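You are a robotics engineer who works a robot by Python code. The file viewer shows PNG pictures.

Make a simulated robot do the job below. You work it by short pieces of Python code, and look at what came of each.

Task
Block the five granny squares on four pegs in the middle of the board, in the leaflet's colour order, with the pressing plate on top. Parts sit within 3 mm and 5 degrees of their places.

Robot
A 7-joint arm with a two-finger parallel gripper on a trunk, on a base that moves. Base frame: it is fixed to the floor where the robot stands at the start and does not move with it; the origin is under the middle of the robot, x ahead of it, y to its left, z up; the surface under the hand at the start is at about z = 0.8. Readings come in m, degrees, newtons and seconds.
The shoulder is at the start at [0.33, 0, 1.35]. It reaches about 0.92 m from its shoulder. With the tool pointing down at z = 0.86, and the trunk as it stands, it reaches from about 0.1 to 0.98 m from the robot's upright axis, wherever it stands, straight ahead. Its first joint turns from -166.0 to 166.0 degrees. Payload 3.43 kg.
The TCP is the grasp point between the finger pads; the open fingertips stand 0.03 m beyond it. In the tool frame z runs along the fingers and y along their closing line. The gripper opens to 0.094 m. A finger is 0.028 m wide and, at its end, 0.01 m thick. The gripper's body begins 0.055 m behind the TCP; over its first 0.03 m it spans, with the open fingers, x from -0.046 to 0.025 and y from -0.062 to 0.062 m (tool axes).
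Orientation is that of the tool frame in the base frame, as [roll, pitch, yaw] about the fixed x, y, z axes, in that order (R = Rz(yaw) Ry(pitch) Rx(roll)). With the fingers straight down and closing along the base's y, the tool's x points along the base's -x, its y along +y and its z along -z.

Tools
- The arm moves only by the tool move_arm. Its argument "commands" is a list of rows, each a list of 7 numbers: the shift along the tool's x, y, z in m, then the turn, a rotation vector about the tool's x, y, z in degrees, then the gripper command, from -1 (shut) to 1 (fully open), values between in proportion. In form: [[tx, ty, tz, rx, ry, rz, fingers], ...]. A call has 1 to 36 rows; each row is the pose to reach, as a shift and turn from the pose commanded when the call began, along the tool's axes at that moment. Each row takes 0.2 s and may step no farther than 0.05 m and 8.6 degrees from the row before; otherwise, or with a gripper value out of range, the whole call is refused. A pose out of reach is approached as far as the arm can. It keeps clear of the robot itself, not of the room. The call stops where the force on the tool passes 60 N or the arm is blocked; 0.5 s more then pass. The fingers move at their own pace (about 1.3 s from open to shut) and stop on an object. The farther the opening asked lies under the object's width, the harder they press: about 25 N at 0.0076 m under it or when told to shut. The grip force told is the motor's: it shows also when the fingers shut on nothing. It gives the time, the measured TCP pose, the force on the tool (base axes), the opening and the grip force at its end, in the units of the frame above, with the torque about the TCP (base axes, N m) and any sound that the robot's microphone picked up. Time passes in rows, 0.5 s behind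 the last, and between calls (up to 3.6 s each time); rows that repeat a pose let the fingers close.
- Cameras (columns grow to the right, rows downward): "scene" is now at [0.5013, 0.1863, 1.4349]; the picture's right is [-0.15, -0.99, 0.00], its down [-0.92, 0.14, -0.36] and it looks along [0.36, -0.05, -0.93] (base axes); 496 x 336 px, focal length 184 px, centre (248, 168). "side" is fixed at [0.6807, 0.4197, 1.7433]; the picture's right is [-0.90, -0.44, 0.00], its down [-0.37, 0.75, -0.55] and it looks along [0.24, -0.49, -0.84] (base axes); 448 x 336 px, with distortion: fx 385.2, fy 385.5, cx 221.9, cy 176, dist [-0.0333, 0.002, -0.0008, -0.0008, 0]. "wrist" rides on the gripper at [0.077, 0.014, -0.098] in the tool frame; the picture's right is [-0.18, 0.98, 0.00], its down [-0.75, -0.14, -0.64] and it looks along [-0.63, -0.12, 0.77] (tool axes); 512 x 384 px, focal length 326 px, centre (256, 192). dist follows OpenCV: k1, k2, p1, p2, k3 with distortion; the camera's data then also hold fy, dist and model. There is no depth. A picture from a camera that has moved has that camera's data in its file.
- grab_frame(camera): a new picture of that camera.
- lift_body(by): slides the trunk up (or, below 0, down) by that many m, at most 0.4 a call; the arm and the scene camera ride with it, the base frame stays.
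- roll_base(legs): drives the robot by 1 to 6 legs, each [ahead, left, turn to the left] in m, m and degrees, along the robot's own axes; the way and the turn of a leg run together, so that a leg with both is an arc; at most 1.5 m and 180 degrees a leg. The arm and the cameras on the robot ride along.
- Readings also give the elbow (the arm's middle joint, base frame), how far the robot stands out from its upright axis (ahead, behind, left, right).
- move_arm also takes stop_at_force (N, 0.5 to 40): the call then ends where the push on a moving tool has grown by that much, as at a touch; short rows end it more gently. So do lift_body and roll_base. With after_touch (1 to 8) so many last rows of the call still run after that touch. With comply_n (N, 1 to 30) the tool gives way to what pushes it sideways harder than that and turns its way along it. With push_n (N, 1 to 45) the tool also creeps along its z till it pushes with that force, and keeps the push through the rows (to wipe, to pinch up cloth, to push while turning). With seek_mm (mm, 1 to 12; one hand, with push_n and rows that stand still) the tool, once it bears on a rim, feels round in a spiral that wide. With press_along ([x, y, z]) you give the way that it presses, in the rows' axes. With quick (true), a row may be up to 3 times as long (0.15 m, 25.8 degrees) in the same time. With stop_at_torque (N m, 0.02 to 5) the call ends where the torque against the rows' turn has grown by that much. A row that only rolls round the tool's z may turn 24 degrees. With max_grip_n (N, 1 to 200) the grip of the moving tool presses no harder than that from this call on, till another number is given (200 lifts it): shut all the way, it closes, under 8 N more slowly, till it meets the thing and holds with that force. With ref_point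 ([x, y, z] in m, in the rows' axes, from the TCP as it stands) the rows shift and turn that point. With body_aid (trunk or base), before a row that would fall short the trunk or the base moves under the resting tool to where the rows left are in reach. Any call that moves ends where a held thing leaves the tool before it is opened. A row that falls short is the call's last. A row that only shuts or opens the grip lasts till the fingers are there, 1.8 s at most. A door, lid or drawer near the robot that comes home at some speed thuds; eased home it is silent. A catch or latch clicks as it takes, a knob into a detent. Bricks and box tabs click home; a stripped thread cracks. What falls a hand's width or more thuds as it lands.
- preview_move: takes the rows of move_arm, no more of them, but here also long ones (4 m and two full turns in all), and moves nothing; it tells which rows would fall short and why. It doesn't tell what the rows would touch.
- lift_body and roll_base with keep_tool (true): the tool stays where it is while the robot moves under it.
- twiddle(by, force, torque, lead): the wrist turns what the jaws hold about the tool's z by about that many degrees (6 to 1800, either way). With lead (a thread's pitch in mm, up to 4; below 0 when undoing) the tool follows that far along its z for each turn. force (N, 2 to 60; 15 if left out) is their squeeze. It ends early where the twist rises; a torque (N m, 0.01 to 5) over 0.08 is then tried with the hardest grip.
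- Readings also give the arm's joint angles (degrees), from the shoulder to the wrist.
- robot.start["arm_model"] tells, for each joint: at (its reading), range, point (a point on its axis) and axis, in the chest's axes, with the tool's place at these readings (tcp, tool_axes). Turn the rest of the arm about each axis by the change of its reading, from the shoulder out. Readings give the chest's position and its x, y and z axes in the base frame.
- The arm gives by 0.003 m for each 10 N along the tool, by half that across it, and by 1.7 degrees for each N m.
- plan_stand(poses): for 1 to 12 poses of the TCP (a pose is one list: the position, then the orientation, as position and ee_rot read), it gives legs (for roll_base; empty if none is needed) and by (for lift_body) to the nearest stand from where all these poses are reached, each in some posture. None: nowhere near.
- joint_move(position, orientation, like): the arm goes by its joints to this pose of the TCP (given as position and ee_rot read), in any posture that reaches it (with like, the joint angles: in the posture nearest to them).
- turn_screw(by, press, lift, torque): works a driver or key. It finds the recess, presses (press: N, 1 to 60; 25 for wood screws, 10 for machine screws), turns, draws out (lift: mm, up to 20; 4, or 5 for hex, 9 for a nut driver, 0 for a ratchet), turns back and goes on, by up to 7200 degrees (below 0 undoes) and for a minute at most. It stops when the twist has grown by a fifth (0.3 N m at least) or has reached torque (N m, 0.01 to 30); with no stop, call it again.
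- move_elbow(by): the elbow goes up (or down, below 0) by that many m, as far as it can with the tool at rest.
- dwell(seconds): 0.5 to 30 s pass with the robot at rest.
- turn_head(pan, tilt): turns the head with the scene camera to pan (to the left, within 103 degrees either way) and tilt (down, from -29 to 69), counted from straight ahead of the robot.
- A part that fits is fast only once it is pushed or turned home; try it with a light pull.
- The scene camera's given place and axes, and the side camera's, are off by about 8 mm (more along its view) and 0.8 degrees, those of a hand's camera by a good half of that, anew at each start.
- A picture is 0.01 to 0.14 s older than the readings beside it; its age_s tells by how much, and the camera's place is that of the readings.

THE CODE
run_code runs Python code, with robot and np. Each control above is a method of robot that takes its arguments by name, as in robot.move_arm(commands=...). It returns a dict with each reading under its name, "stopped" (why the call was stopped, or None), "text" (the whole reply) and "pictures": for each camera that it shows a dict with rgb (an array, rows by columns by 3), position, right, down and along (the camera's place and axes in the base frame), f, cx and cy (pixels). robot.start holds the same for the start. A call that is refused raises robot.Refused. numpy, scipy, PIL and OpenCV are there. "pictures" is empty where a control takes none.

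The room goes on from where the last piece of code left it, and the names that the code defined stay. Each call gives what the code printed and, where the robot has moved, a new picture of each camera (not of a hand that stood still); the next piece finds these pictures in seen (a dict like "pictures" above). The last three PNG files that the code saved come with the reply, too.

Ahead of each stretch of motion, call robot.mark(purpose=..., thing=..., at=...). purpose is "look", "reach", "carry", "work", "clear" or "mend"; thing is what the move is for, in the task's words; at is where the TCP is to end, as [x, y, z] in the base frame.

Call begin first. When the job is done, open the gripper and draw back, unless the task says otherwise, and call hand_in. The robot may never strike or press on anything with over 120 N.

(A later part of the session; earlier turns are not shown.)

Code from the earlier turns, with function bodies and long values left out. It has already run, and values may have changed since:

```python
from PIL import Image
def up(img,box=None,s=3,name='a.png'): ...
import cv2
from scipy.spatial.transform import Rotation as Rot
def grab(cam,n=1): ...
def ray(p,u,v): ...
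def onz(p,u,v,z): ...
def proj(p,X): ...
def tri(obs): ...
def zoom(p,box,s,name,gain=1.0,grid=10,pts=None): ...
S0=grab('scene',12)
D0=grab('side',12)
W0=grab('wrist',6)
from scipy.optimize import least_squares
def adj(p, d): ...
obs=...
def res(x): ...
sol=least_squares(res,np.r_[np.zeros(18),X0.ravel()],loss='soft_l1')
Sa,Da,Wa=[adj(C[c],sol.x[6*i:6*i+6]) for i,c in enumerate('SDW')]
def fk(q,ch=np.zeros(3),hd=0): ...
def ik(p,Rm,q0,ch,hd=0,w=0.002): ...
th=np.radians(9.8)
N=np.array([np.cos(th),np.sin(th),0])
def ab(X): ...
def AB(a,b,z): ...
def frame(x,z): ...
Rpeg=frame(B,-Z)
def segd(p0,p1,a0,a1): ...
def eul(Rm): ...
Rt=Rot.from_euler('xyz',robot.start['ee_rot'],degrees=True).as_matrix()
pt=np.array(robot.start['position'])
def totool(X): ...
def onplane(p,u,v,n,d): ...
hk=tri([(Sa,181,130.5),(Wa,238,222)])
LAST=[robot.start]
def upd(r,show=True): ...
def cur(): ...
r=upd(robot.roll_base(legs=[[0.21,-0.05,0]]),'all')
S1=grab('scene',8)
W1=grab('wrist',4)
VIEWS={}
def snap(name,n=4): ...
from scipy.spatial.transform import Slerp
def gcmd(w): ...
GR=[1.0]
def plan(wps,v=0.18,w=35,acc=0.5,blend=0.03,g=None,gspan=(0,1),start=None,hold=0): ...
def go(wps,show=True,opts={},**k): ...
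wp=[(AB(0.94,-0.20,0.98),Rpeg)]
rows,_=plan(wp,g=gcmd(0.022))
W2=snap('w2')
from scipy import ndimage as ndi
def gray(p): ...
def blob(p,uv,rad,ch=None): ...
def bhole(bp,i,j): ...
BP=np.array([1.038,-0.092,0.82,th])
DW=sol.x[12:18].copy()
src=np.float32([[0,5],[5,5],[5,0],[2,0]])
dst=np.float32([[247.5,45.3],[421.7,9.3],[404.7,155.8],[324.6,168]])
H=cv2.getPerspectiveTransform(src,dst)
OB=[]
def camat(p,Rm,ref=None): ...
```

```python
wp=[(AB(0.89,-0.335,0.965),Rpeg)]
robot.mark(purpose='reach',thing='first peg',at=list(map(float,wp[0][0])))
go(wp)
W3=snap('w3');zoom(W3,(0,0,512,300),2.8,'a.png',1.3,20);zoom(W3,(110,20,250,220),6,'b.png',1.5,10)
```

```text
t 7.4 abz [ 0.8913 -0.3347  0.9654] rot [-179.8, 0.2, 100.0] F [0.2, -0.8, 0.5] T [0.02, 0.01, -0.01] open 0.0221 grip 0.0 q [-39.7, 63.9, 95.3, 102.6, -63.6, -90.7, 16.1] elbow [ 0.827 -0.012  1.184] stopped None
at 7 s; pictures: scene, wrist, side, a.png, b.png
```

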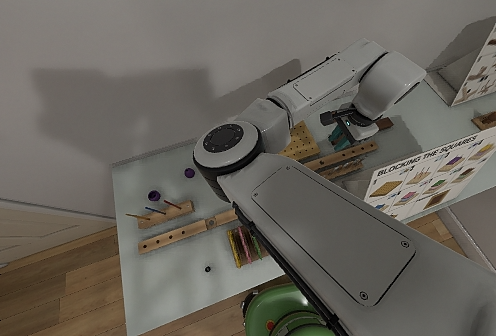

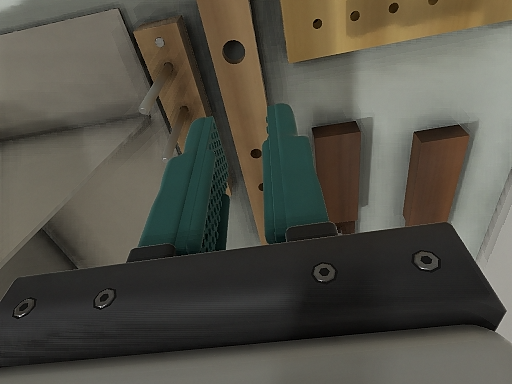

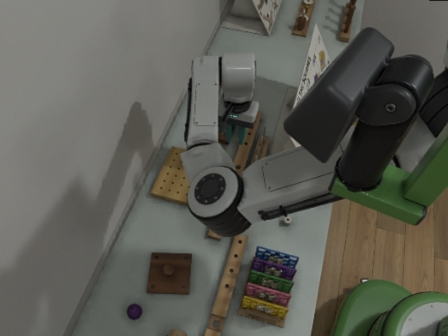

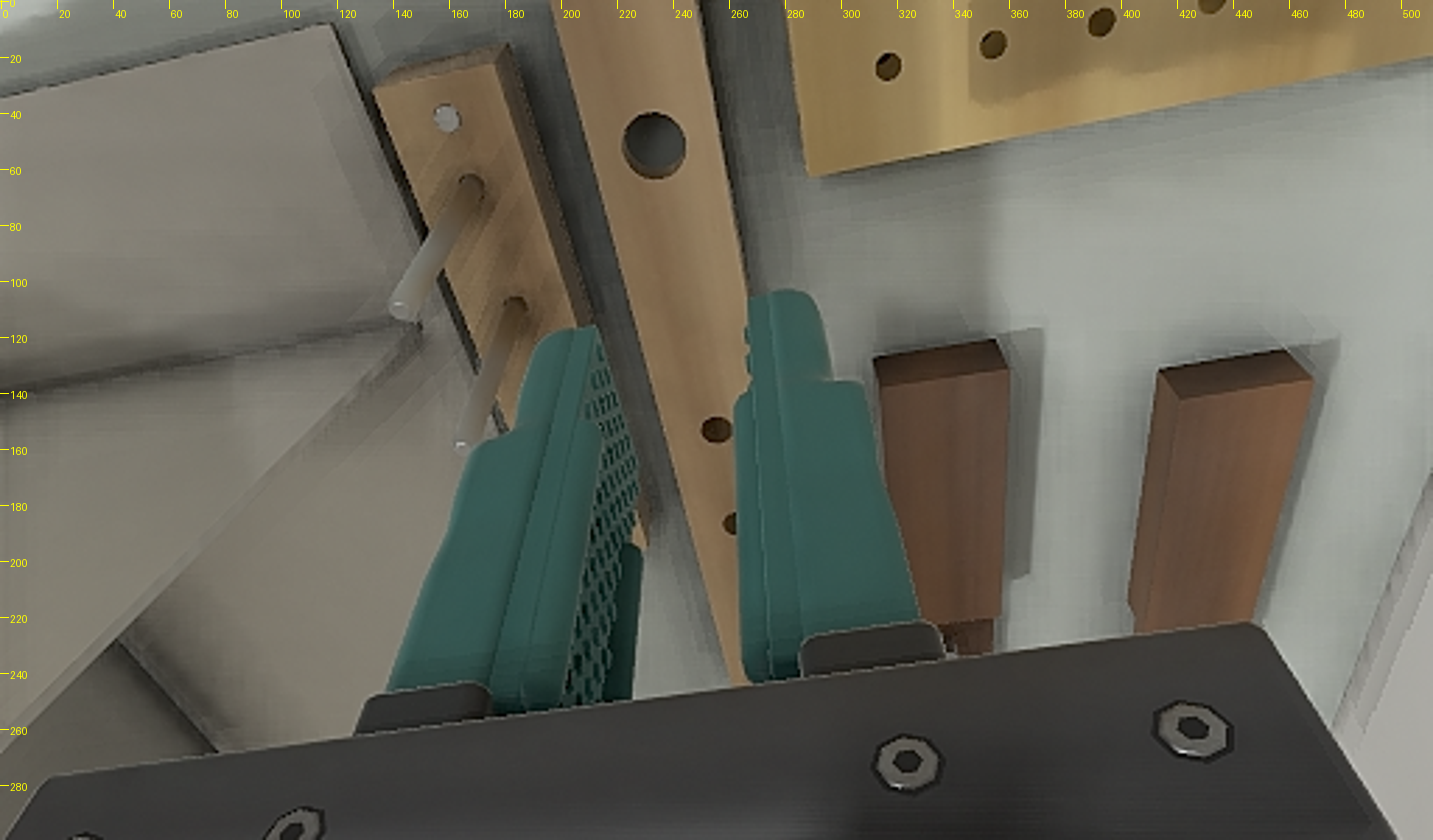

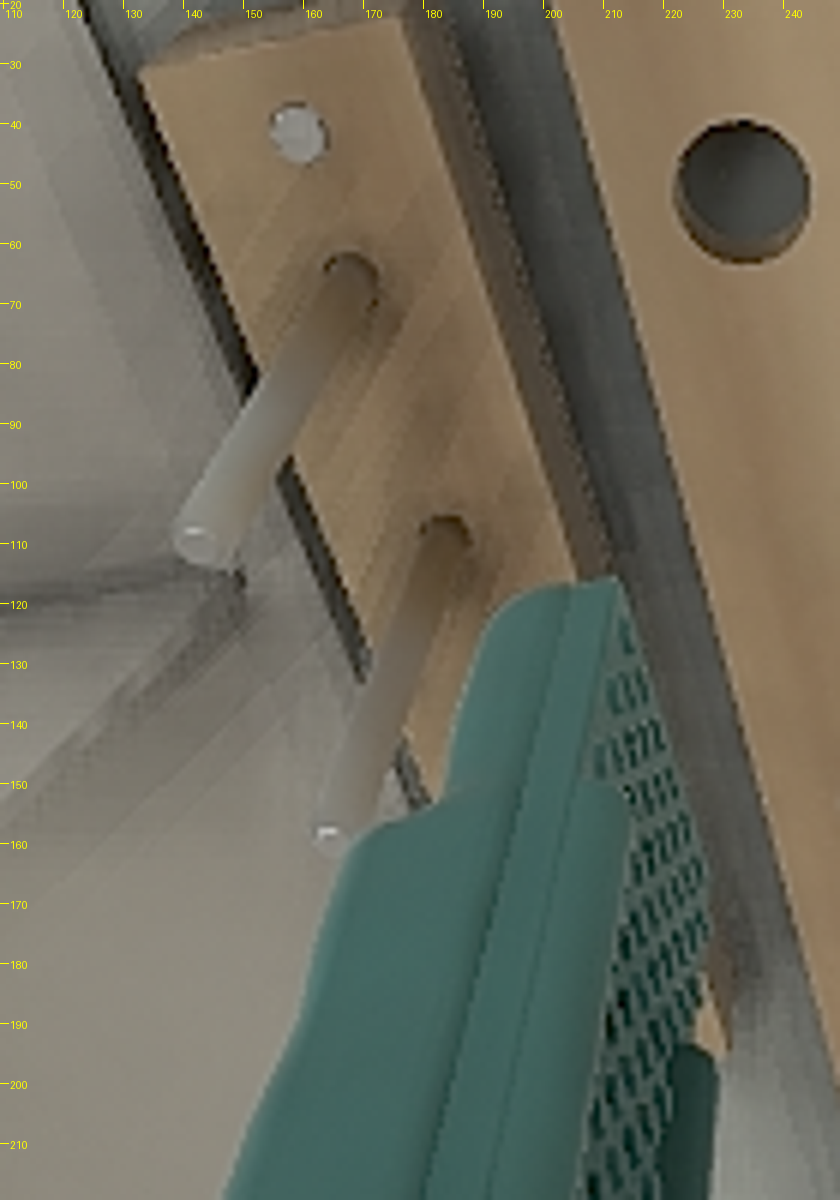

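```python
def multi(items,name,cols=2):
    ims=[]
    for it in items:
        zoom(*it[:3],'tmp_.jpg.png',*it[3:]);ims.append(Image.open('tmp_.jpg.png').copy())
    import os;os.remove('tmp_.jpg.png')
    w=max(i.width for i in ims);h=max(i.height for i in ims);rows=(len(ims)+cols-1)//cols
    o=Image.new('RGB',(w*cols,h*rows))
    for k,i in enumerate(ims):o.paste(i,((k%cols)*w,(k//cols)*h))
    o.save(name)
multi([(W1,(110,115,180,205),7,1.5),(W1,(335,75,405,165),7,1.5),(W3,(175,100,245,190),7,1.5),(W2,(245,90,315,180),7,1.5)],'a.png')
zoom(W1,(0,0,280,230),5,'b.png',1.3,10)
zoom(S1,(190,95,400,270),6.5,'c.png',1.3,10)
```

```text
at 7 s; pictures: a.png, b.png, c.png
```

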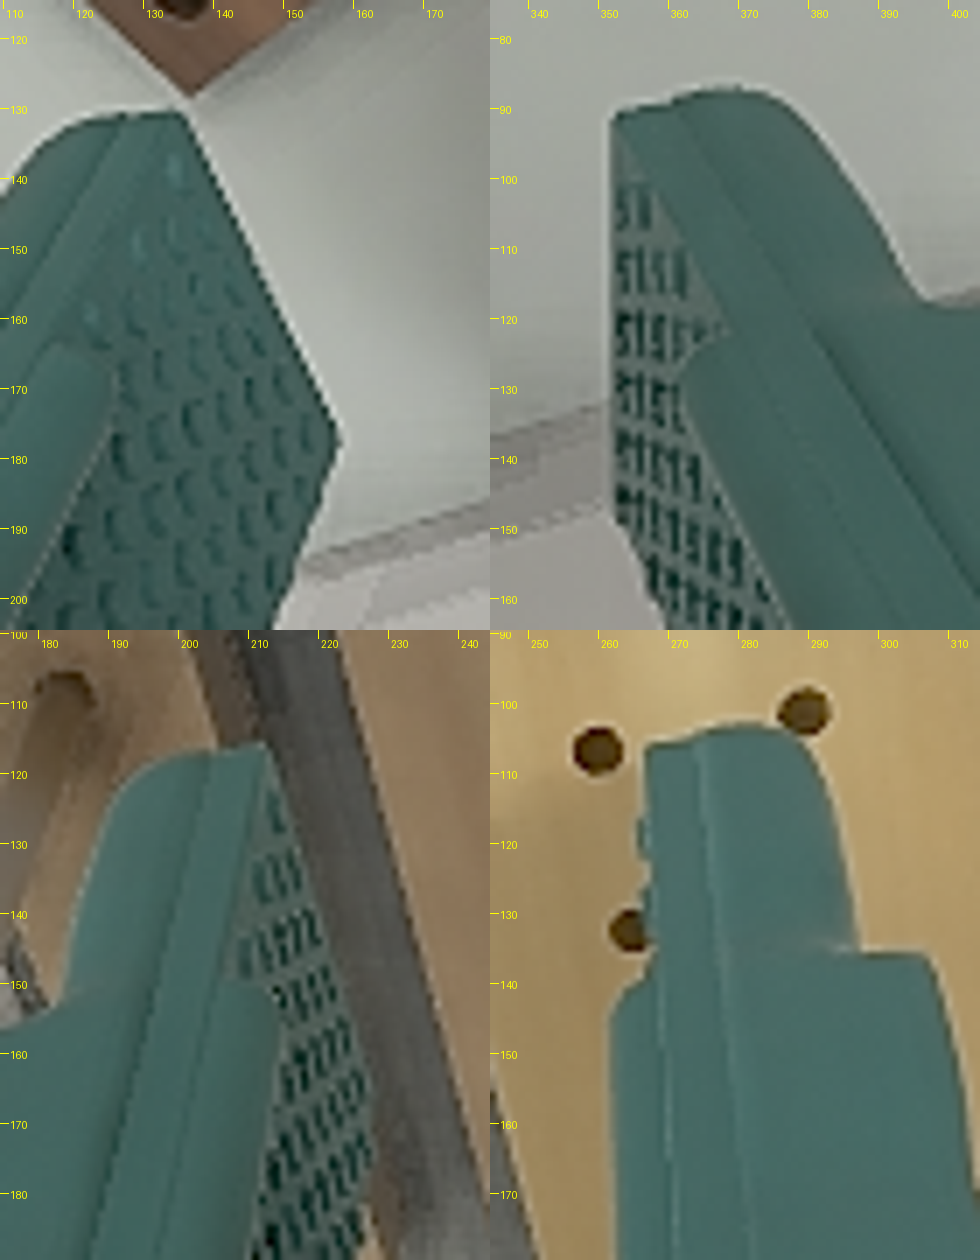

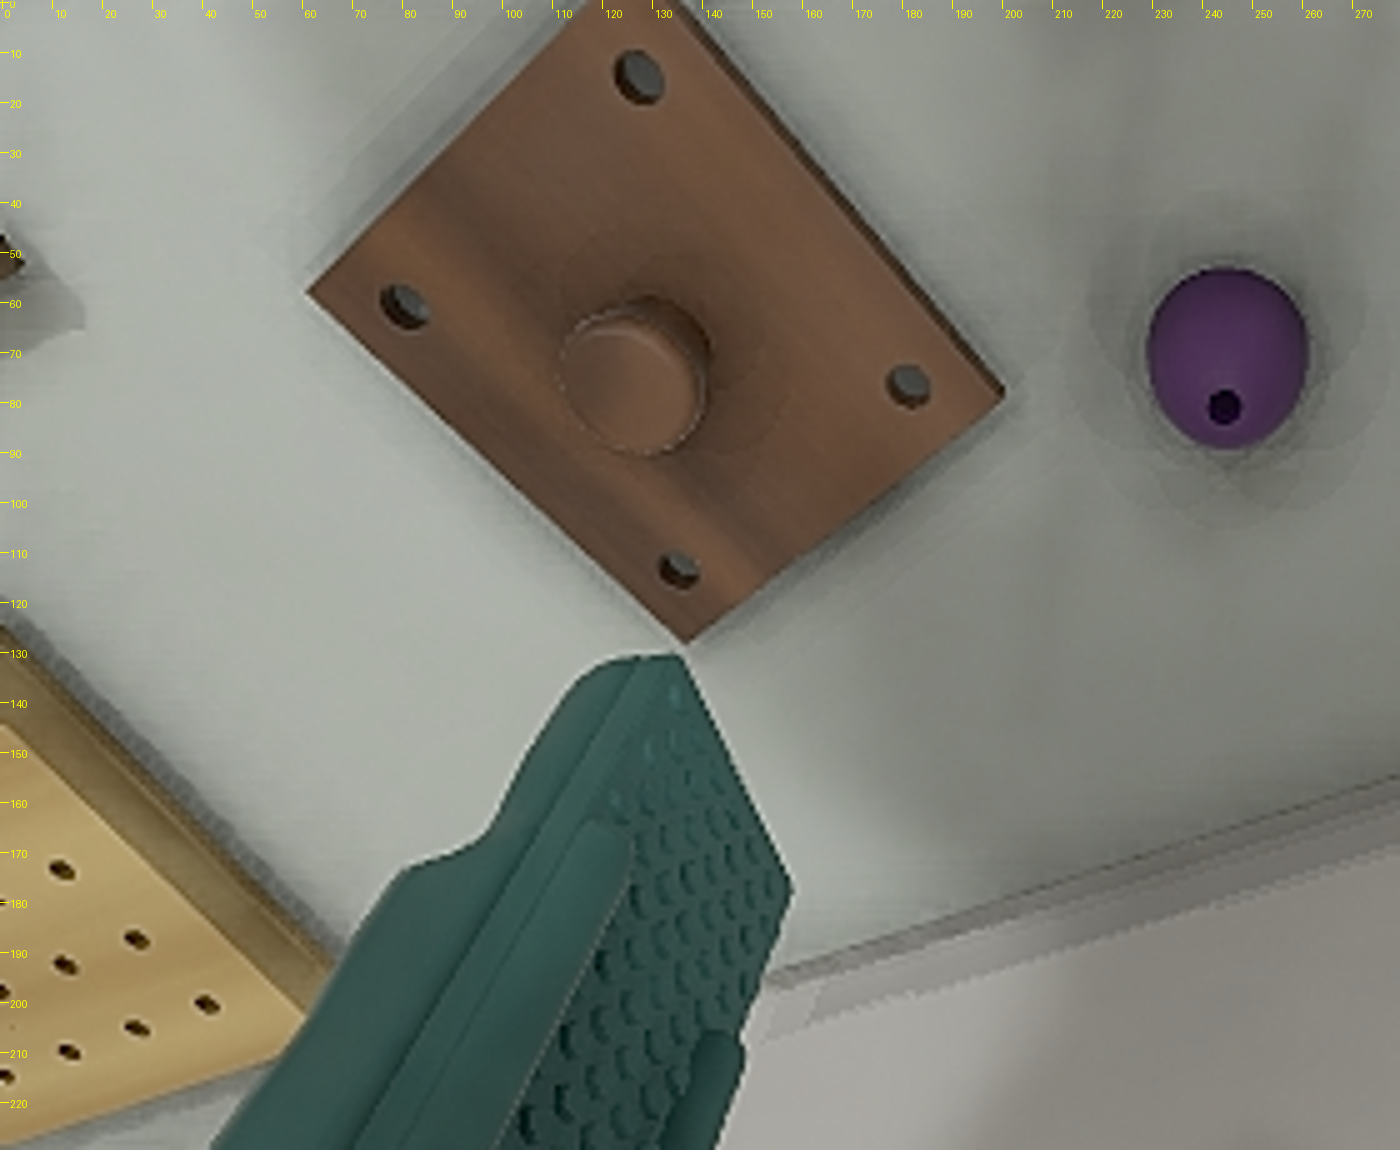

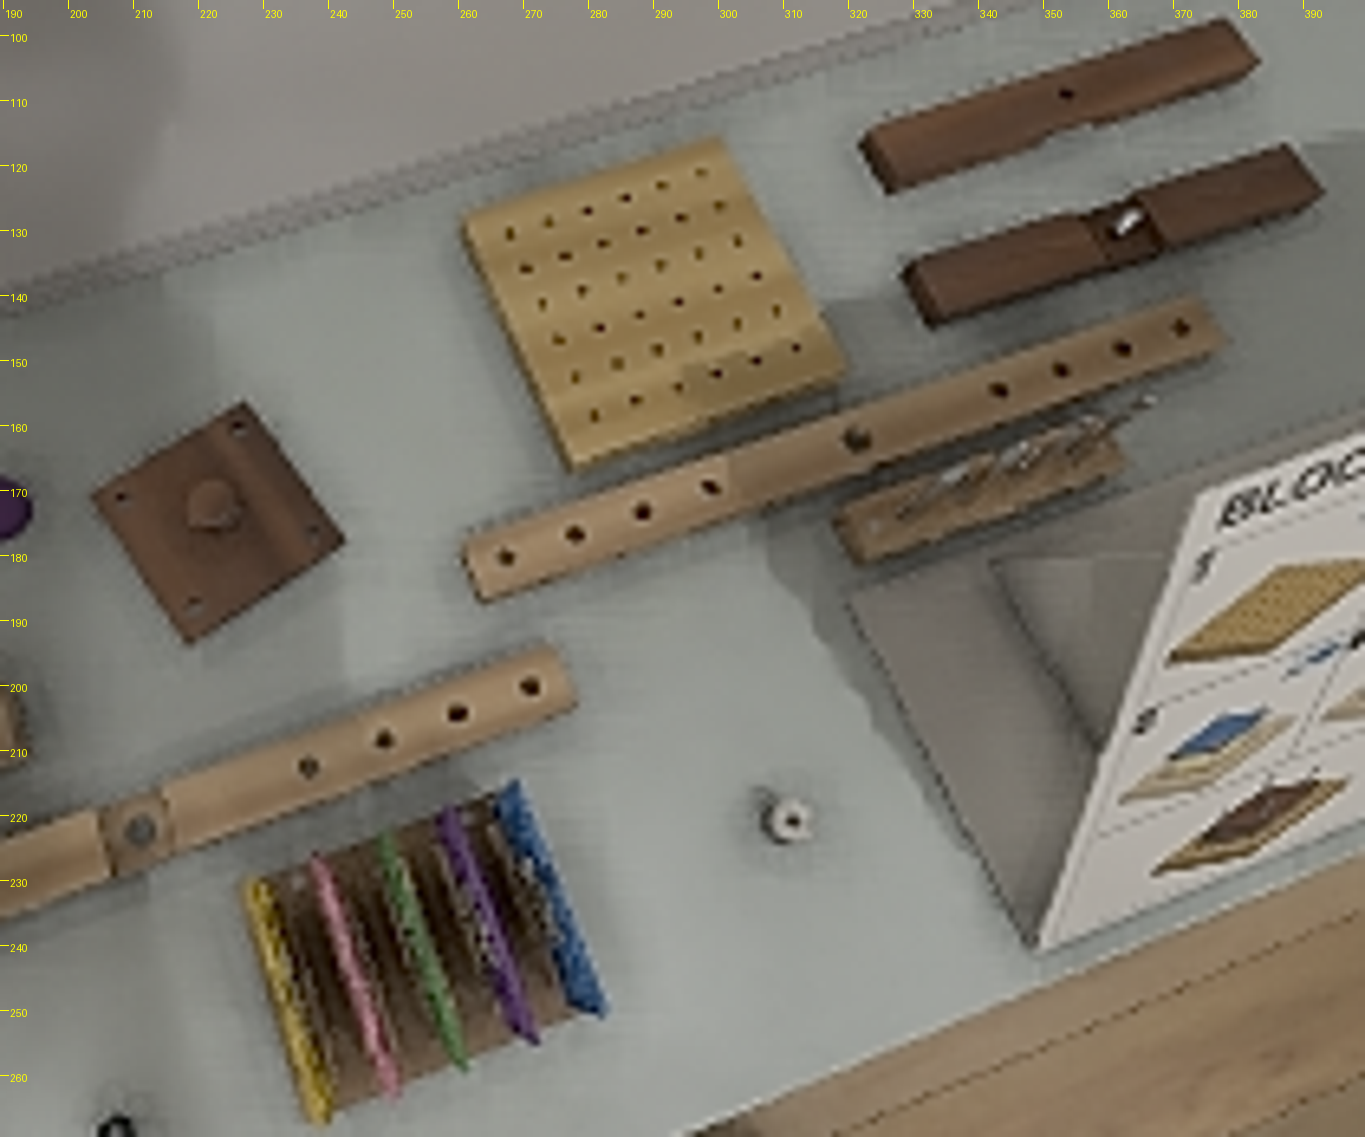

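```python
VIEWS['s0']=S0;VIEWS['s1']=S1;VIEWS['d0']=D0
OB=[o for o in OB if o[0]=='w2' and o[1][0]=='B']
def addb(view,key,uv,rad,sig=None):
    b=blob(VIEWS[view],np.array(uv,float),rad)
    if b is None or np.linalg.norm(b[0]-uv)>2: print('no blob',view,key);return
    OB.append((view,key,b[0]))
def add(view,key,uv,sig=0.5): OB.append((view,key,np.array(uv,float),sig))
for k,uv in {('B',0,0):(316.8,23.3),('B',1,0):(354.3,15.4)}.items(): addb('w3',k,uv,4.5)
add('w3',('B',2,0),(393,7.3),.4)
for k,uv in {('B',5,5):(41,200.4),('B',4,5):(26.8,187.3),('B',3,5):(12,173.6),('B',5,4):(27,205.1),('B',4,4):(12.6,192.5),('B',5,3):(13.3,209.9)}.items(): addb('w1',k,uv,2.1)
for k,uv in {'p3':(127.5,14.8),'p4':(80.4,60.7),'p1':(181.3,76.7),'p2':(135.3,113.4),'cap':(244.5,80.9)}.items(): add('w1',k,uv,.3)
add('w1','knob',(126,76.3),.5);add('w0','cap',(241,226.5),.5)
addb('w2','b3',(174.8,63.3),6.3);addb('w2','b4',(190.4,109.6),5.6);add('w2','b5',(236.3,244.5),.4);addb('w3','b5',(255.3,152.9),5);add('w2','b2',(156.3,6.5),.6)
add('w3','bc',(233.2,51.3),.3);add('d0','bc',(237.6,166.4));add('s1','bc',(321.3,162.1))
add('w2','LFB',(136.5,159.5));add('w3','LFB',(118,8.3))
add('w2','holdc',(147.5,178));add('w3','holdc',(132.5,31.3))
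add('w2','bcNR',(256,196.3));add('w3','bcNR',(288,62.3))
add('w3','screw',(159.2,41.5),.3);add('s1','screw',(324,175.3))
add('w3','peg1',(143.2,109.2),.5);add('w3','hole1',(168,66.5),.5);add('w3','hole2',(183.8,109.5),.5);add('w3','peg2',(165.3,158),.7)
add('s1','peg1',(337,167));add('s1','peg2',(346.7,163.5));add('s0','peg2',(338.5,108),1);add('d0','peg2',(259.2,145),1)
add('s1','hole1',(328.2,173.5),.8);add('d0','hole1',(254,170),1);add('d0','hole2',(256.5,160.5),2)
for k,uv in {'b1':(267.4,180.3),'b2':(278,176.8),'b3':(288.3,173.2),'b4':(298.8,169.5),'b5':(343.2,154.5),'b6':(352.7,151.4),'b7':(362.2,148.1),'c1':(271.1,200.1),'c2':(259.9,204.2),'c3':(248.6,208.3),'c4':(237,212.5),'p1':(208.3,171),'p2':(226,160),'p3':(219.3,187),'spool':(311.4,220.8),'dark':(353.6,109),('B',5,5):(268,130.4),('B',5,0):(297.3,121),('B',0,5):(281,158.4),('B',0,0):(312,148),'LFB':(319.8,187),'LTL':(373.8,170.5),'LBL':(349.3,240.5)}.items(): add('s1',k,uv)
mp={'bhFL':('B',5,5),'bhFR':('B',5,0),'bhNL':('B',0,5),'bhNR':('B',0,0)}
for k in obs:
    for c,uv in obs[k].items(): add({'S':'s0','D':'d0','W':'w0'}[c],mp.get(k,k),uv,.4 if k[0] in 'bc' else .7)
FT=[(0.0939,-1,1,(135.7,130.3)),(0.0939,1,1,(352,90.8)),(0.0939,-1,-1,(158.3,177.5)),(0.0939,1,-1,(352.3,149)),(0.0221,-1,1,(212.3,115.3)),(0.0221,1,1,(266.7,106)),(0.0221,-1,-1,(227.5,167))]
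def toolcam(p):
    q={'f':p['f'],'cx':p['cx'],'cy':p['cy'],'position':p['tR'].T@(p['position']-p['tp'])}
    for k in('right','down','along'):q[k]=p['tR'].T@p[k]
    return q
for k in ('w0','w1','w2','w3'):
    q=toolcam(VIEWS[k]);print(k,q['position'],q['right'],q['along'])
```

```text
w0 [ 0.0751  0.0132 -0.0991] [-0.1842  0.9829  0.0003] [-0.6312 -0.1185  0.7665]
w1 [ 0.076   0.0138 -0.0978] [-0.1835  0.983   0.0004] [-0.6303 -0.118   0.7673]
w2 [ 0.0763  0.0171 -0.0985] [-0.1845  0.9828  0.0014] [-0.6307 -0.1194  0.7668]
w3 [ 0.0764  0.0138 -0.0991] [-0.1874  0.9823 -0.0003] [-0.6307 -0.12    0.7668]
at 7 s; pictures: none, as the robot has not moved
```

```python
print(LAST[0]['position'],LAST[0]['ee_rot'],LAST[0]['chest position'],LAST[0]['robot x, y, heading'])
print('move pic',LAST[0]['pictures']['wrist']['position'],LAST[0]['pictures']['wrist']['along'])
print('seen',seen['wrist']['position'],seen['wrist']['along'])
for i in range(3):
    r=robot.grab_frame(camera='wrist');print({k:v for k,v in r.items() if k!='pictures'},r['pictures']['wrist']['position'],r['pictures']['wrist']['along'])
for k in ('w0','w1','w2','w3'): print(k,VIEWS[k]['position'],VIEWS[k]['tp'])
r=LAST[0];print(fk(np.array(r['joint angles']),r['chest position'],r['robot x, y, heading'][2])[0],r['chest axes'])
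print(S0['position'],S1['position'],seen['scene']['position'],S1['along'],seen['scene']['along'])
```

```text
[0.9353, -0.1781, 0.9654] [-179.8, 0.2, 100.0] [0.5402, -0.0508, 1.3493] [0.2119, -0.0495, -0.2]
Traceback (most recent call last):
  File "code14", line 3, in <module>
    print('move pic',LAST[0]['pictures']['wrist']['position'],LAST[0]['pictures']['wrist']['along'])
                     ~~~~~~~~~~~~~~~~~~~^^^^^^^^^
KeyError: 'wrist'
at 7 s; pictures: none, as the robot has not moved
```

```python
print('seen',seen['wrist']['position'],seen['wrist']['along'])
for i in range(3):
    r=robot.grab_frame(camera='wrist');print({k:v for k,v in r.items() if k!='pictures'},r['pictures']['wrist']['position'],r['pictures']['wrist']['along'])
for k in ('w0','w1','w2','w3'): print(k,VIEWS[k]['position'],VIEWS[k]['tp'])
r=LAST[0];print(fk(np.array(r['joint angles']),r['chest position'],r['robot x, y, heading'][2])[0],r['chest axes'])
print(S0['position'],S1['position'],seen['scene']['position'],S1['along'],seen['scene']['along'])
print(robot.preview_move(commands=[[0,0,0,0,0,0,GR[0]]]))
```

```text
seen [ 0.9359 -0.1001  1.0642] [-0.0108 -0.645  -0.7642]
{'stopped': None, 'text': 'taken', 'taken': ''} [ 0.9359 -0.1001  1.0642] [-0.0108 -0.645  -0.7642]
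{'stopped': None, 'text': 'taken', 'taken': ''} [ 0.9359 -0.1001  1.0642] [-0.0108 -0.645  -0.7642]
{'stopped': None, 'text': 'taken', 'taken': ''} [ 0.9359 -0.1001  1.0642] [-0.0108 -0.645  -0.7642]
w0 [0.6342 0.3819 1.1616] [0.7093 0.3687 1.0625]
w1 [0.8427 0.3315 1.1607] [0.9187 0.3176 1.0629]
w2 [0.963  0.0399 1.0776] [ 0.9591 -0.0379  0.9788]
w3 [ 0.9359 -0.1001  1.0642] [ 0.9353 -0.1781  0.9654]
[ 0.9351 -0.1792  0.9667] [[1.0, -0.0015, -0.0002], [0.0015, 1.0, 0.0], [0.0002, 0.0, 1.0]]
[0.5013 0.1863 1.4349] [0.7115 0.1358 1.4349] [0.7109 0.1358 1.435 ] [ 0.3579 -0.0551 -0.9321] [ 0.358  -0.055  -0.9321]
{'stopped': None, 'text': 'every row is in reach', 'every row is in reach': '', 'pictures': {}}
at 7 s; pictures: scene, wrist, side
```

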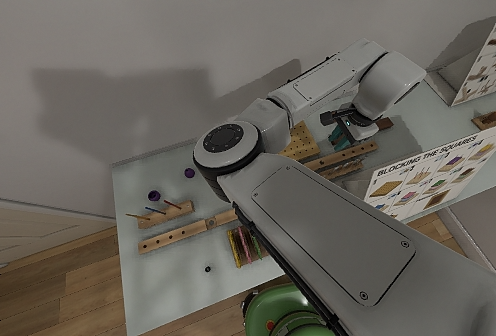

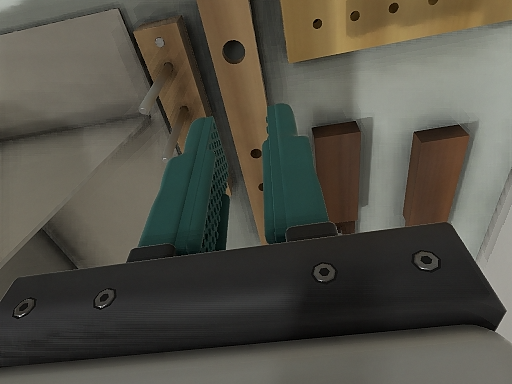

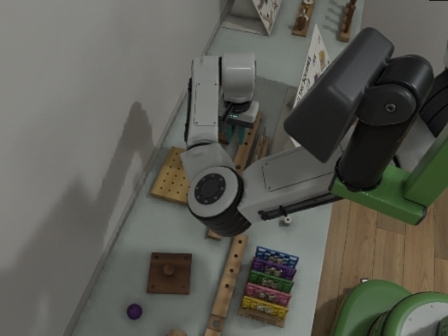

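```python
QS={'w0':([-88.25,75.47,84.88,82.81,-74.93,-93.13,6.48],[0.3306,0.0001,1.3501],0.0),'w1':([-88.25,75.47,84.88,82.81,-74.93,-93.13,6.48],[0.5407,-0.0508,1.3491],0.09),
'w2':([-57.4,69.1,97.3,102.2,-67.9,-87.8,33.5],[0.5404,-0.0508,1.3492],0.09),'w3':([-39.7,63.9,95.3,102.6,-63.6,-90.7,16.1],[0.5402,-0.0508,1.3493],0.086)}
for k,(q,ch,hd) in QS.items():
    p,Rm,_=fk(np.array(q),ch,hd);v=VIEWS[k]
    print(k,'cam in FK tool',Rm.T@(v['position']-p),Rm.T@v['right'],Rm.T@v['along'],'reading-FK',v['tp']-p)
```

```text
w0 cam in FK tool [ 0.0746  0.0142 -0.0978] [-0.1847  0.9828  0.0004] [-0.6312 -0.1189  0.7664] reading-FK [ 0.0005  0.001  -0.0013]
w1 cam in FK tool [ 0.0756  0.0143 -0.0979] [-0.1872  0.9823  0.0005] [-0.6299 -0.1205  0.7672] reading-FK [0.0004 0.0002 0.0001]
w2 cam in FK tool [ 0.0766  0.0153 -0.0971] [-0.1877  0.9822  0.0023] [-0.6302 -0.1222  0.7668] reading-FK [-0.0021  0.     -0.0014]
w3 cam in FK tool [ 0.0756  0.0134 -0.0978] [-0.1885  0.9821  0.0012] [-0.6306 -0.1218  0.7666] reading-FK [-0.0004 -0.0008 -0.0013]
at 7 s; pictures: none, as the robot has not moved
```

```python
from scipy.sparse import lil_matrix
TC=dict(f=326.3,cx=256.,cy=192.,position=np.mean([toolcam(VIEWS[k])['position'] for k in('w0','w1','w2','w3')],0))
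TC['position']=np.array([0.0765,0.014,-0.098])
for k in('right','down','along'):TC[k]=np.mean([toolcam(VIEWS[v])[k] for v in('w0','w1','w2','w3')],0)
ZG=[['b1','b2','b3','b4','b5','b6','b7','bc','c1','c2','c3','c4'],['p1','p2','p3','p4'],['hole1','hole2','hole3','hole4','holdc','screw']]
L={}
def rigid(p,d):
    q=dict(p);M=Rot.from_euler('z',d[2]).as_matrix();c=np.array([0.9,0,0])
    q['position']=M@(p['position']-c)+c+np.r_[d[:2],0]
    for k in('right','down','along'):q[k]=M@p[k]
    return q
def BA(verbose=True):
    global DW,DS,DD,BP,CAM,TCA,DO
    vs=sorted({o[0] for o in OB});wv=[v for v in vs if v[0]=='w']
    from collections import Counter
    cnt=Counter(o[1] for o in OB if not isinstance(o[1],tuple));ks=[k for k in cnt if cnt[k]>1]
    ob=[o for o in OB if isinstance(o[1],tuple) or o[1] in ks]
    for k in ks:
        if k not in L: L[k]=tri([(VIEWS[o[0]],*o[2]) for o in OB if o[1]==k])[0]
    n0=28+6*len(wv)
    byv={v:[o for o in ob if o[0]==v] for v in vs}
    def cams(x):
        cs={}
        for v in vs:
            d={'w':x[0:6],'s':x[6:12],'d':x[12:18]}[v[0]].copy()
            if v[0]=='w': i=wv.index(v);d=d+x[28+6*i:34+6*i]
            c=adj(VIEWS[v],d)
            if v in('w0','s0','d0'): c=rigid(c,x[18:21])
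            cs[v]=c
        return cs
    def f(x,det=False):
        cs=cams(x);X=dict(zip(ks,x[n0:].reshape(-1,3)));r=[];D=[]
        for v in vs:
            P=np.array([bhole(x[21:25],*o[1][1:]) if isinstance(o[1],tuple) else X[o[1]] for o in byv[v]])
            e=proj(cs[v],P)-np.array([o[2] for o in byv[v]]);s=np.array([o[3] if len(o)>3 else .2 for o in byv[v]])
            r+=list((e/s[:,None]).ravel());D+=[(v,o[1],ei) for o,ei in zip(byv[v],e)]
        tc=adj(TC,x[:6])
        for op,sy,sx,uv in FT:
            e=proj(tc,np.array([sx*x[25],sy*(op/2+x[26]),x[27]]))[0]-uv;r+=list(e/.5);D.append(('ft',(op,sy,sx),e))
        if det: return D
        r+=[(x[25]-0.014)/0.002,x[26]/0.001,(x[27]-0.03)/0.001]
        for i,s in enumerate([.55,1,1]): r+=list(x[6*i:6*i+3]/(0.005*s))+list(x[6*i+3:6*i+6]/(0.009*s))
        r+=list(x[18:21]/[0.005,0.005,0.005])
        r+=list((x[28:n0].reshape(-1,6)/np.r_[[0.0006]*3,[0.0015]*3]).ravel())
        for g in ZG:
            z=np.array([X[k][2] for k in g if k in X]);r+=list((z-z.mean())/0.0003)
        return np.array(r)
    x0=np.r_[DW,DS,DD,DO,BP,0.014,0,0.03,np.zeros(6*len(wv)),np.array([L[k] for k in ks]).ravel()]
    s=least_squares(f,x0,loss='soft_l1',x_scale=0.001,max_nfev=40);x=s.x
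    DW,DS,DD,DO,BP=x[:6],x[6:12],x[12:18],x[18:21],x[21:25];L.update(zip(ks,x[n0:].reshape(-1,3)));CAM=cams(x);TCA=adj(TC,DW)
    sd=np.sqrt(np.diag(np.linalg.inv(s.jac.T@s.jac)))
    if verbose:
        print('cost',s.cost,len(s.fun),'\nDW',DW,sd[:6],'\nDS',DS,'DD',DD,'DO',DO,'\nboard',ab(BP[:3]),np.degrees(BP[3]),sd[21:25],'finger',x[25:28])
        for i,v in enumerate(wv): print(v,x[28+6*i:34+6*i])
        for v,k,e in f(x,True):
            if np.linalg.norm(e)>0.9: print('  big',v,k,e)
DS=sol.x[:6].copy();DD=sol.x[6:12].copy();DO=np.zeros(3)
BA()
for k in ['peg1','peg2','hole1','hole2','screw','holdc','LTL','LFB','knob','p1','yTF','rackFL']: print(k,ab(L[k]))
```

```text
cost 41.856186508598924 424 
DW [ 0.0044  0.0041 -0.0061 -0.0048  0.0035  0.0043] [0.0004 0.0023 0.0028 0.0021 0.0022 0.0021] 
DS [ 0.0005 -0.001  -0.001  -0.0004  0.0124  0.0135] DD [ 0.0007 -0.0001  0.0016  0.0036 -0.0011 -0.0056] DO [ 0.0002 -0.0008  0.0006] 
board [ 1.0036 -0.258   0.8291] 10.12744235257029 [0.0007 0.0008 0.0036 0.0027] finger [0.0141 0.0012 0.026 ]
w0 [-0.     -0.0004 -0.0001  0.0009 -0.0002  0.0003]
w1 [ 0.      0.0004  0.0001 -0.0007  0.0001 -0.    ]
w2 [-0.0005  0.0009 -0.0004 -0.0013 -0.0003 -0.    ]
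w3 [ 0.0006 -0.0004 -0.0001  0.0005  0.0006  0.0005]
  big d0 dark [1.0015 0.2341]
  big d0 LTR [1.2418 0.2519]
  big s0 dark [-0.295  -1.3242]
  big s0 LTR [-0.3286 -1.1775]
  big s1 p3 [-0.0649  1.0552]
  big w2 bcNR [-0.3314  0.9427]
  big ft (0.0939, 1, -1) [-0.4459 -1.6274]
peg1 [ 0.8314 -0.3298  0.8973]
peg2 [ 0.8317 -0.3642  0.8973]
hole1 [ 0.8308 -0.3308  0.8248]
hole2 [ 0.831  -0.3662  0.8248]
screw [ 0.8308 -0.3129  0.8248]
holdc [ 0.8152 -0.303   0.8248]
LTL [ 0.7629 -0.2858  1.0731]
LFB [ 0.8036 -0.2904  0.8053]
knob [0.9587 0.0213 0.8376]
p1 [0.9853 0.0659 0.8144]
yTF [0.7649 0.0517 0.9117]
rackFL [0.7695 0.068  0.8103]
at 7 s; pictures: none, as the robot has not moved
```

```python
PITCH=0.025
def bhole(bp,i,j):
    c,s=np.cos(bp[3]),np.sin(bp[3]);x,y=(i-2.5)*PITCH,(j-2.5)*PITCH
    return np.array([bp[0]+c*x-s*y,bp[1]+s*x+c*y,bp[2]])
FT=[f for f in FT if f[:3]!=(0.0939,1,-1)]
for PITCH in (0.0248,0.025,0.0252,0.0254,0.0256):
    print('== pitch',PITCH);BA()
    print(ab(L['peg1']),ab(L['hole1']),ab(L['hole2']),np.linalg.norm(L['b1']-L['b2']),np.linalg.norm(L['b1']-L['b7']),np.linalg.norm(L['p1']-L['p4'])/2**.5,np.linalg.norm(L['p2']-L['p3'])/2**.5)
```

```text
== pitch 0.0248
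cost 30.137298706900232 422 
DW [ 0.0046  0.0016 -0.0024 -0.0041  0.0024  0.0053] [0.0003 0.0007 0.0011 0.0021 0.0022 0.0021] 
DS [0.0045 0.0009 0.0042 0.0004 0.0068 0.0152] DD [ 0.0007  0.0002  0.0077  0.0011 -0.001  -0.0055] DO [ 0.0006 -0.001   0.0007] 
board [ 1.003  -0.2573  0.8257] 10.049375418707696 [0.0007 0.0008 0.0013 0.0026] finger [0.0139 0.0011 0.03  ]
w0 [-0.0001 -0.0004 -0.      0.0008  0.      0.0002]
w1 [-0.0002  0.0006  0.0001 -0.001  -0.0007  0.0002]
w2 [-0.0007  0.0005  0.0001 -0.0012 -0.0003 -0.0001]
w3 [ 0.0005 -0.0015 -0.0005  0.001   0.0008 -0.0001]
  big d0 peg2 [-0.2427  0.8861]
  big d0 peg1 [-0.1897  1.0336]
  big s0 LFB [-0.961  -0.1415]
  big s1 p3 [-0.0557  1.1214]
[ 0.8314 -0.329   0.892 ] [ 0.831  -0.3296  0.8206] [ 0.8313 -0.3649  0.8206] 0.03977011798323 0.3784220300387877 0.0746143224219331 0.0746603366474762
== pitch 0.025
cost 26.501061084714465 422 
DW [ 0.0045  0.0014 -0.0021 -0.0049  0.0026  0.006 ] [0.0003 0.0007 0.0011 0.002  0.0021 0.002 ] 
DS [0.0039 0.0012 0.0026 0.0004 0.0083 0.0162] DD [ 0.0001 -0.      0.0047  0.002  -0.0006 -0.0047] DO [-0.0004 -0.0004  0.0003] 
board [ 1.0035 -0.2587  0.8239] 10.020318183193746 [0.0006 0.0008 0.0013 0.0026] finger [0.0139 0.001  0.03  ]
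w0 [ 0.     -0.0005 -0.      0.0009  0.0001  0.0003]
w1 [ 0.0001  0.0004  0.     -0.0009 -0.0001  0.0001]
w2 [-0.0004  0.0008 -0.0001 -0.0011 -0.0004 -0.0002]
w3 [ 0.0004 -0.0005 -0.      0.0005  0.0006  0.0002]
  big d0 peg1 [-0.1467  0.96  ]
  big s0 LFB [-0.9074 -0.0971]
  big s1 p3 [-0.0206  1.0748]
[ 0.8307 -0.3306  0.8911] [ 0.8302 -0.3315  0.8189] [ 0.8304 -0.367   0.8189] 0.03989153368698987 0.3806868507538646 0.07485733264994861 0.07494738653670993
== pitch 0.0252
cost 27.26966301806224 422 
DW [ 0.0044  0.0012 -0.0018 -0.0056  0.0032  0.0071] [0.0003 0.0007 0.001  0.002  0.0021 0.0019] 
DS [0.0031 0.0015 0.0015 0.0006 0.0096 0.0173] DD [-0.0004 -0.      0.0021  0.0027 -0.0004 -0.0039] DO [-0.0014  0.0003  0.    ] 
board [ 1.0041 -0.2598  0.8218] 9.992139084140323 [0.0005 0.0008 0.0013 0.0025] finger [0.0138 0.001  0.0301]
w0 [ 0.0001 -0.0006 -0.0001  0.0011  0.0003  0.0004]
w1 [ 0.0004  0.0002  0.     -0.0007  0.0006  0.0001]
w2 [-0.0002  0.0007 -0.0002 -0.0008 -0.0005 -0.0004]
w3 [ 0.0004 -0.0001  0.0005 -0.0001  0.0004  0.0005]
  big d0 peg1 [-0.1052  0.8965]
  big s1 p3 [0.0077 1.0295]
[ 0.8301 -0.3319  0.8899] [ 0.8296 -0.333   0.8169] [ 0.8297 -0.3687  0.8169] 0.03997247442355542 0.3827366097049791 0.07507657307344645 0.07521688501907858
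== pitch 0.0254
cost 32.27275573161846 422 
DW [ 0.0043  0.0011 -0.0015 -0.0058  0.0039  0.0081] [0.0003 0.0007 0.001  0.002  0.0022 0.0019] 
DS [0.0024 0.002  0.0005 0.0008 0.0107 0.0183] DD [-0.0008  0.0001 -0.0002  0.0033 -0.0002 -0.0031] DO [-0.0023  0.001  -0.0003] 
board [ 1.0047 -0.2609  0.8195] 9.96697545513972 [0.0005 0.0008 0.0013 0.0025] finger [0.0138 0.0009 0.0302]
w0 [ 0.0002 -0.0007 -0.0001  0.0013  0.0005  0.0005]
w1 [ 0.0008  0.0001  0.     -0.0004  0.0012  0.0001]
w2 [-0.0001  0.0006 -0.0003 -0.0006 -0.0006 -0.0006]
w3 [ 0.0003  0.0003  0.0013 -0.0007  0.0002  0.0007]
  big d0 hole2 [ 0.9143 -0.0469]
  big s0 peg2 [0.9206 0.1318]
  big s1 p3 [0.0277 0.997 ]
[ 0.8295 -0.3331  0.8885] [ 0.8289 -0.3344  0.8148] [ 0.829  -0.3705  0.8147] 0.040044495307542984 0.3846850754946696 0.07533608406878493 0.07551073435879102
== pitch 0.0256
cost 40.274830592163276 422 
DW [ 0.0042  0.0011 -0.0013 -0.0058  0.0043  0.0089] [0.0004 0.0007 0.0011 0.0021 0.0023 0.0019] 
DS [ 0.0018  0.0025 -0.0004  0.0009  0.0118  0.0192] DD [-0.0011  0.0001 -0.0025  0.004  -0.0001 -0.0023] DO [-0.0032  0.0017 -0.0005] 
board [ 1.0053 -0.2622  0.8173] 9.94327548405627 [0.0005 0.0009 0.0013 0.0026] finger [0.0137 0.0009 0.0303]
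w0 [ 0.0004 -0.0008 -0.0001  0.0014  0.0007  0.0006]
w1 [ 0.0012 -0.      0.     -0.0002  0.0019  0.0002]
w2 [ 0.0001  0.0005 -0.0002 -0.0007 -0.0006 -0.0007]
w3 [ 0.0002  0.0007  0.0024 -0.0011  0.0001  0.001 ]
  big d0 hole2 [ 0.9764 -0.0703]
  big s0 peg2 [0.9871 0.1077]
  big s1 p3 [0.0441 0.973 ]
[ 0.8289 -0.3346  0.8869] [ 0.8283 -0.3361  0.8125] [ 0.8284 -0.3723  0.8125] 0.04012358944844158 0.38666554775766115 0.07564037558919434 0.07583501748302972
at 7 s; pictures: none, as the robot has not moved
```

```python
PITCH=0.025;BA(False)
Dn=adj(grab('side',4),DD);Sn=adj(grab('scene',2),DS)
p,Rm=cur();r=LAST[0];_,_,pts=fk(np.array(r['joint angles']),r['chest position'],0.09)
ring=[pts[5]-N*d for d in (0,0.02,0.04,0.06,0.08)]
multi([(Dn,(170,30,340,200),5,1.3,10,np.r_[proj(Dn,np.array(ring)),proj(Dn,L['LTL']),proj(Dn,p)]),(Sn,(290,20,460,190),5,1.3,10,np.r_[proj(Sn,np.array(ring)),proj(Sn,L['LTL']),proj(Sn,p)])],'a.png')
print(ab(L['LTL']),ab(L['LTR']),ab(pts[5]))
```

```text
[ 0.7623 -0.2895  1.065 ] [ 0.759  -0.7047  1.0663] [ 0.8924 -0.3333  1.1717]
at 7 s; pictures: a.png
```

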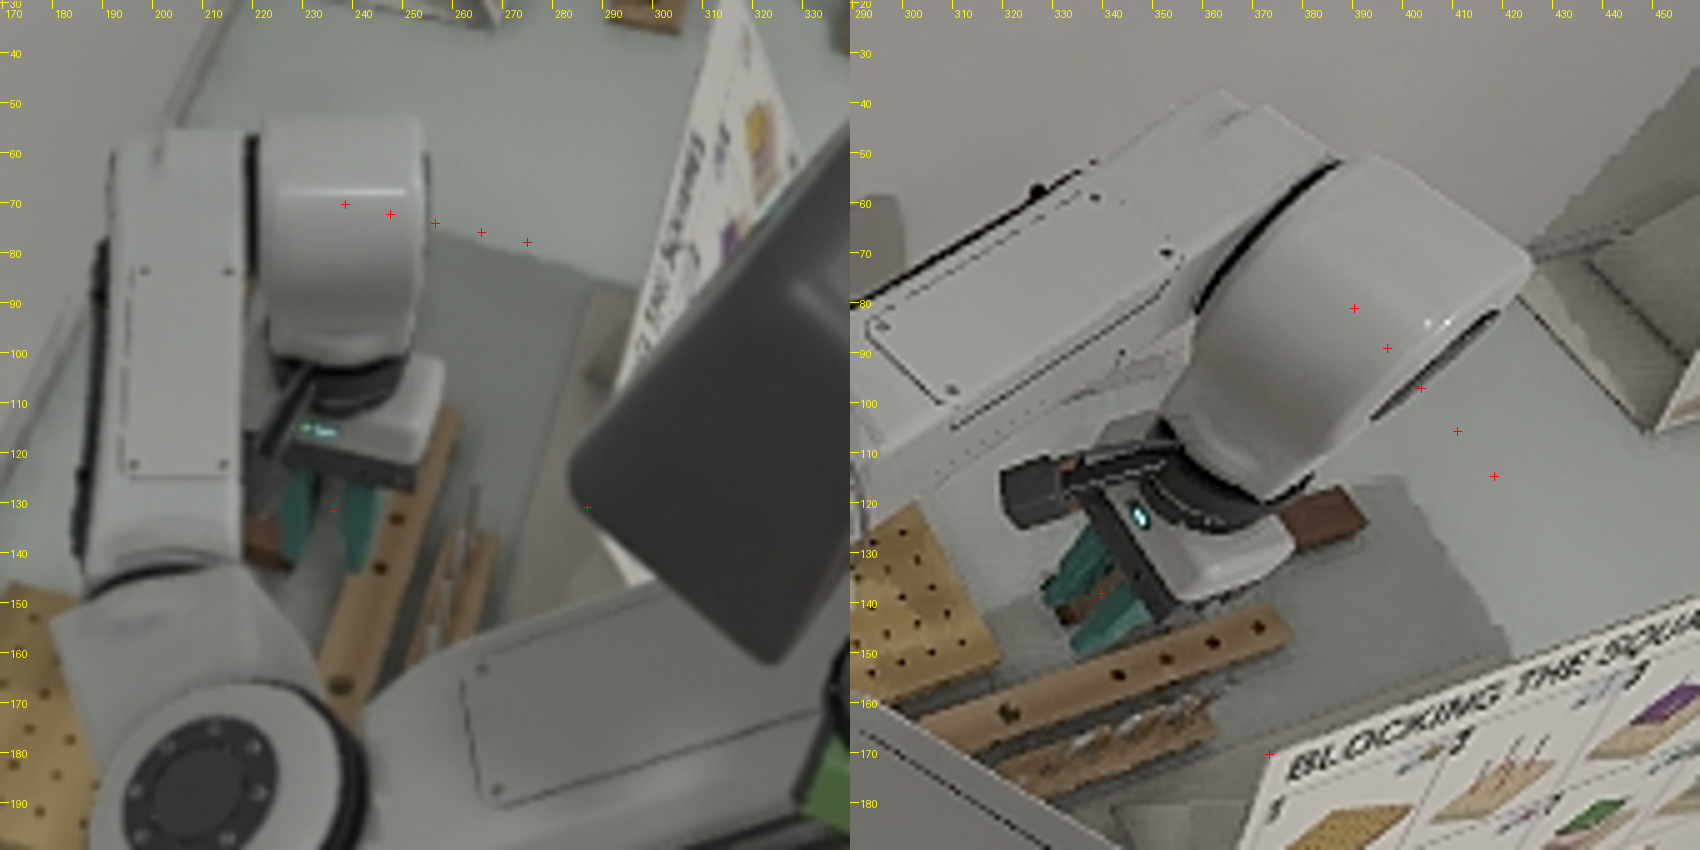

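```python
zoom(S0,(20,90,170,260),7,'a.png',1.4,10)
zoom(W1,(330,40,512,200),6,'b.png',1.4,10)
zoom(W2,(400,0,512,260),4,'c.png',1.4,10)
for uv in [(40,226),(90,213),(136,202)]: print('floor',ab(onz(CAM['s0'],*uv,0)))
for uv in [(442,220),(462,100),(485,10)]: print('edge w2',ab(onz(CAM['w2'],*uv,0.8)))
for uv in [(160,192),(280,154),(500,86)]: print('edge w1',ab(onz(CAM['w1'],*uv,0.8)))
```

```text
floor [1.1257 1.515  0.    ]
floor [1.1013 1.162  0.    ]
floor [1.0702 0.8219 0.    ]
edge w2 [ 1.1299 -0.4445  0.8   ]
edge w2 [ 1.1211 -0.286   0.8   ]
edge w2 [ 1.123  -0.2121  0.8   ]
edge w1 [ 1.1269 -0.0495  0.8   ]
edge w1 [1.1263 0.1341 0.8   ]
edge w1 [1.1276 0.3992 0.8   ]
at 7 s; pictures: a.png, b.png, c.png
```

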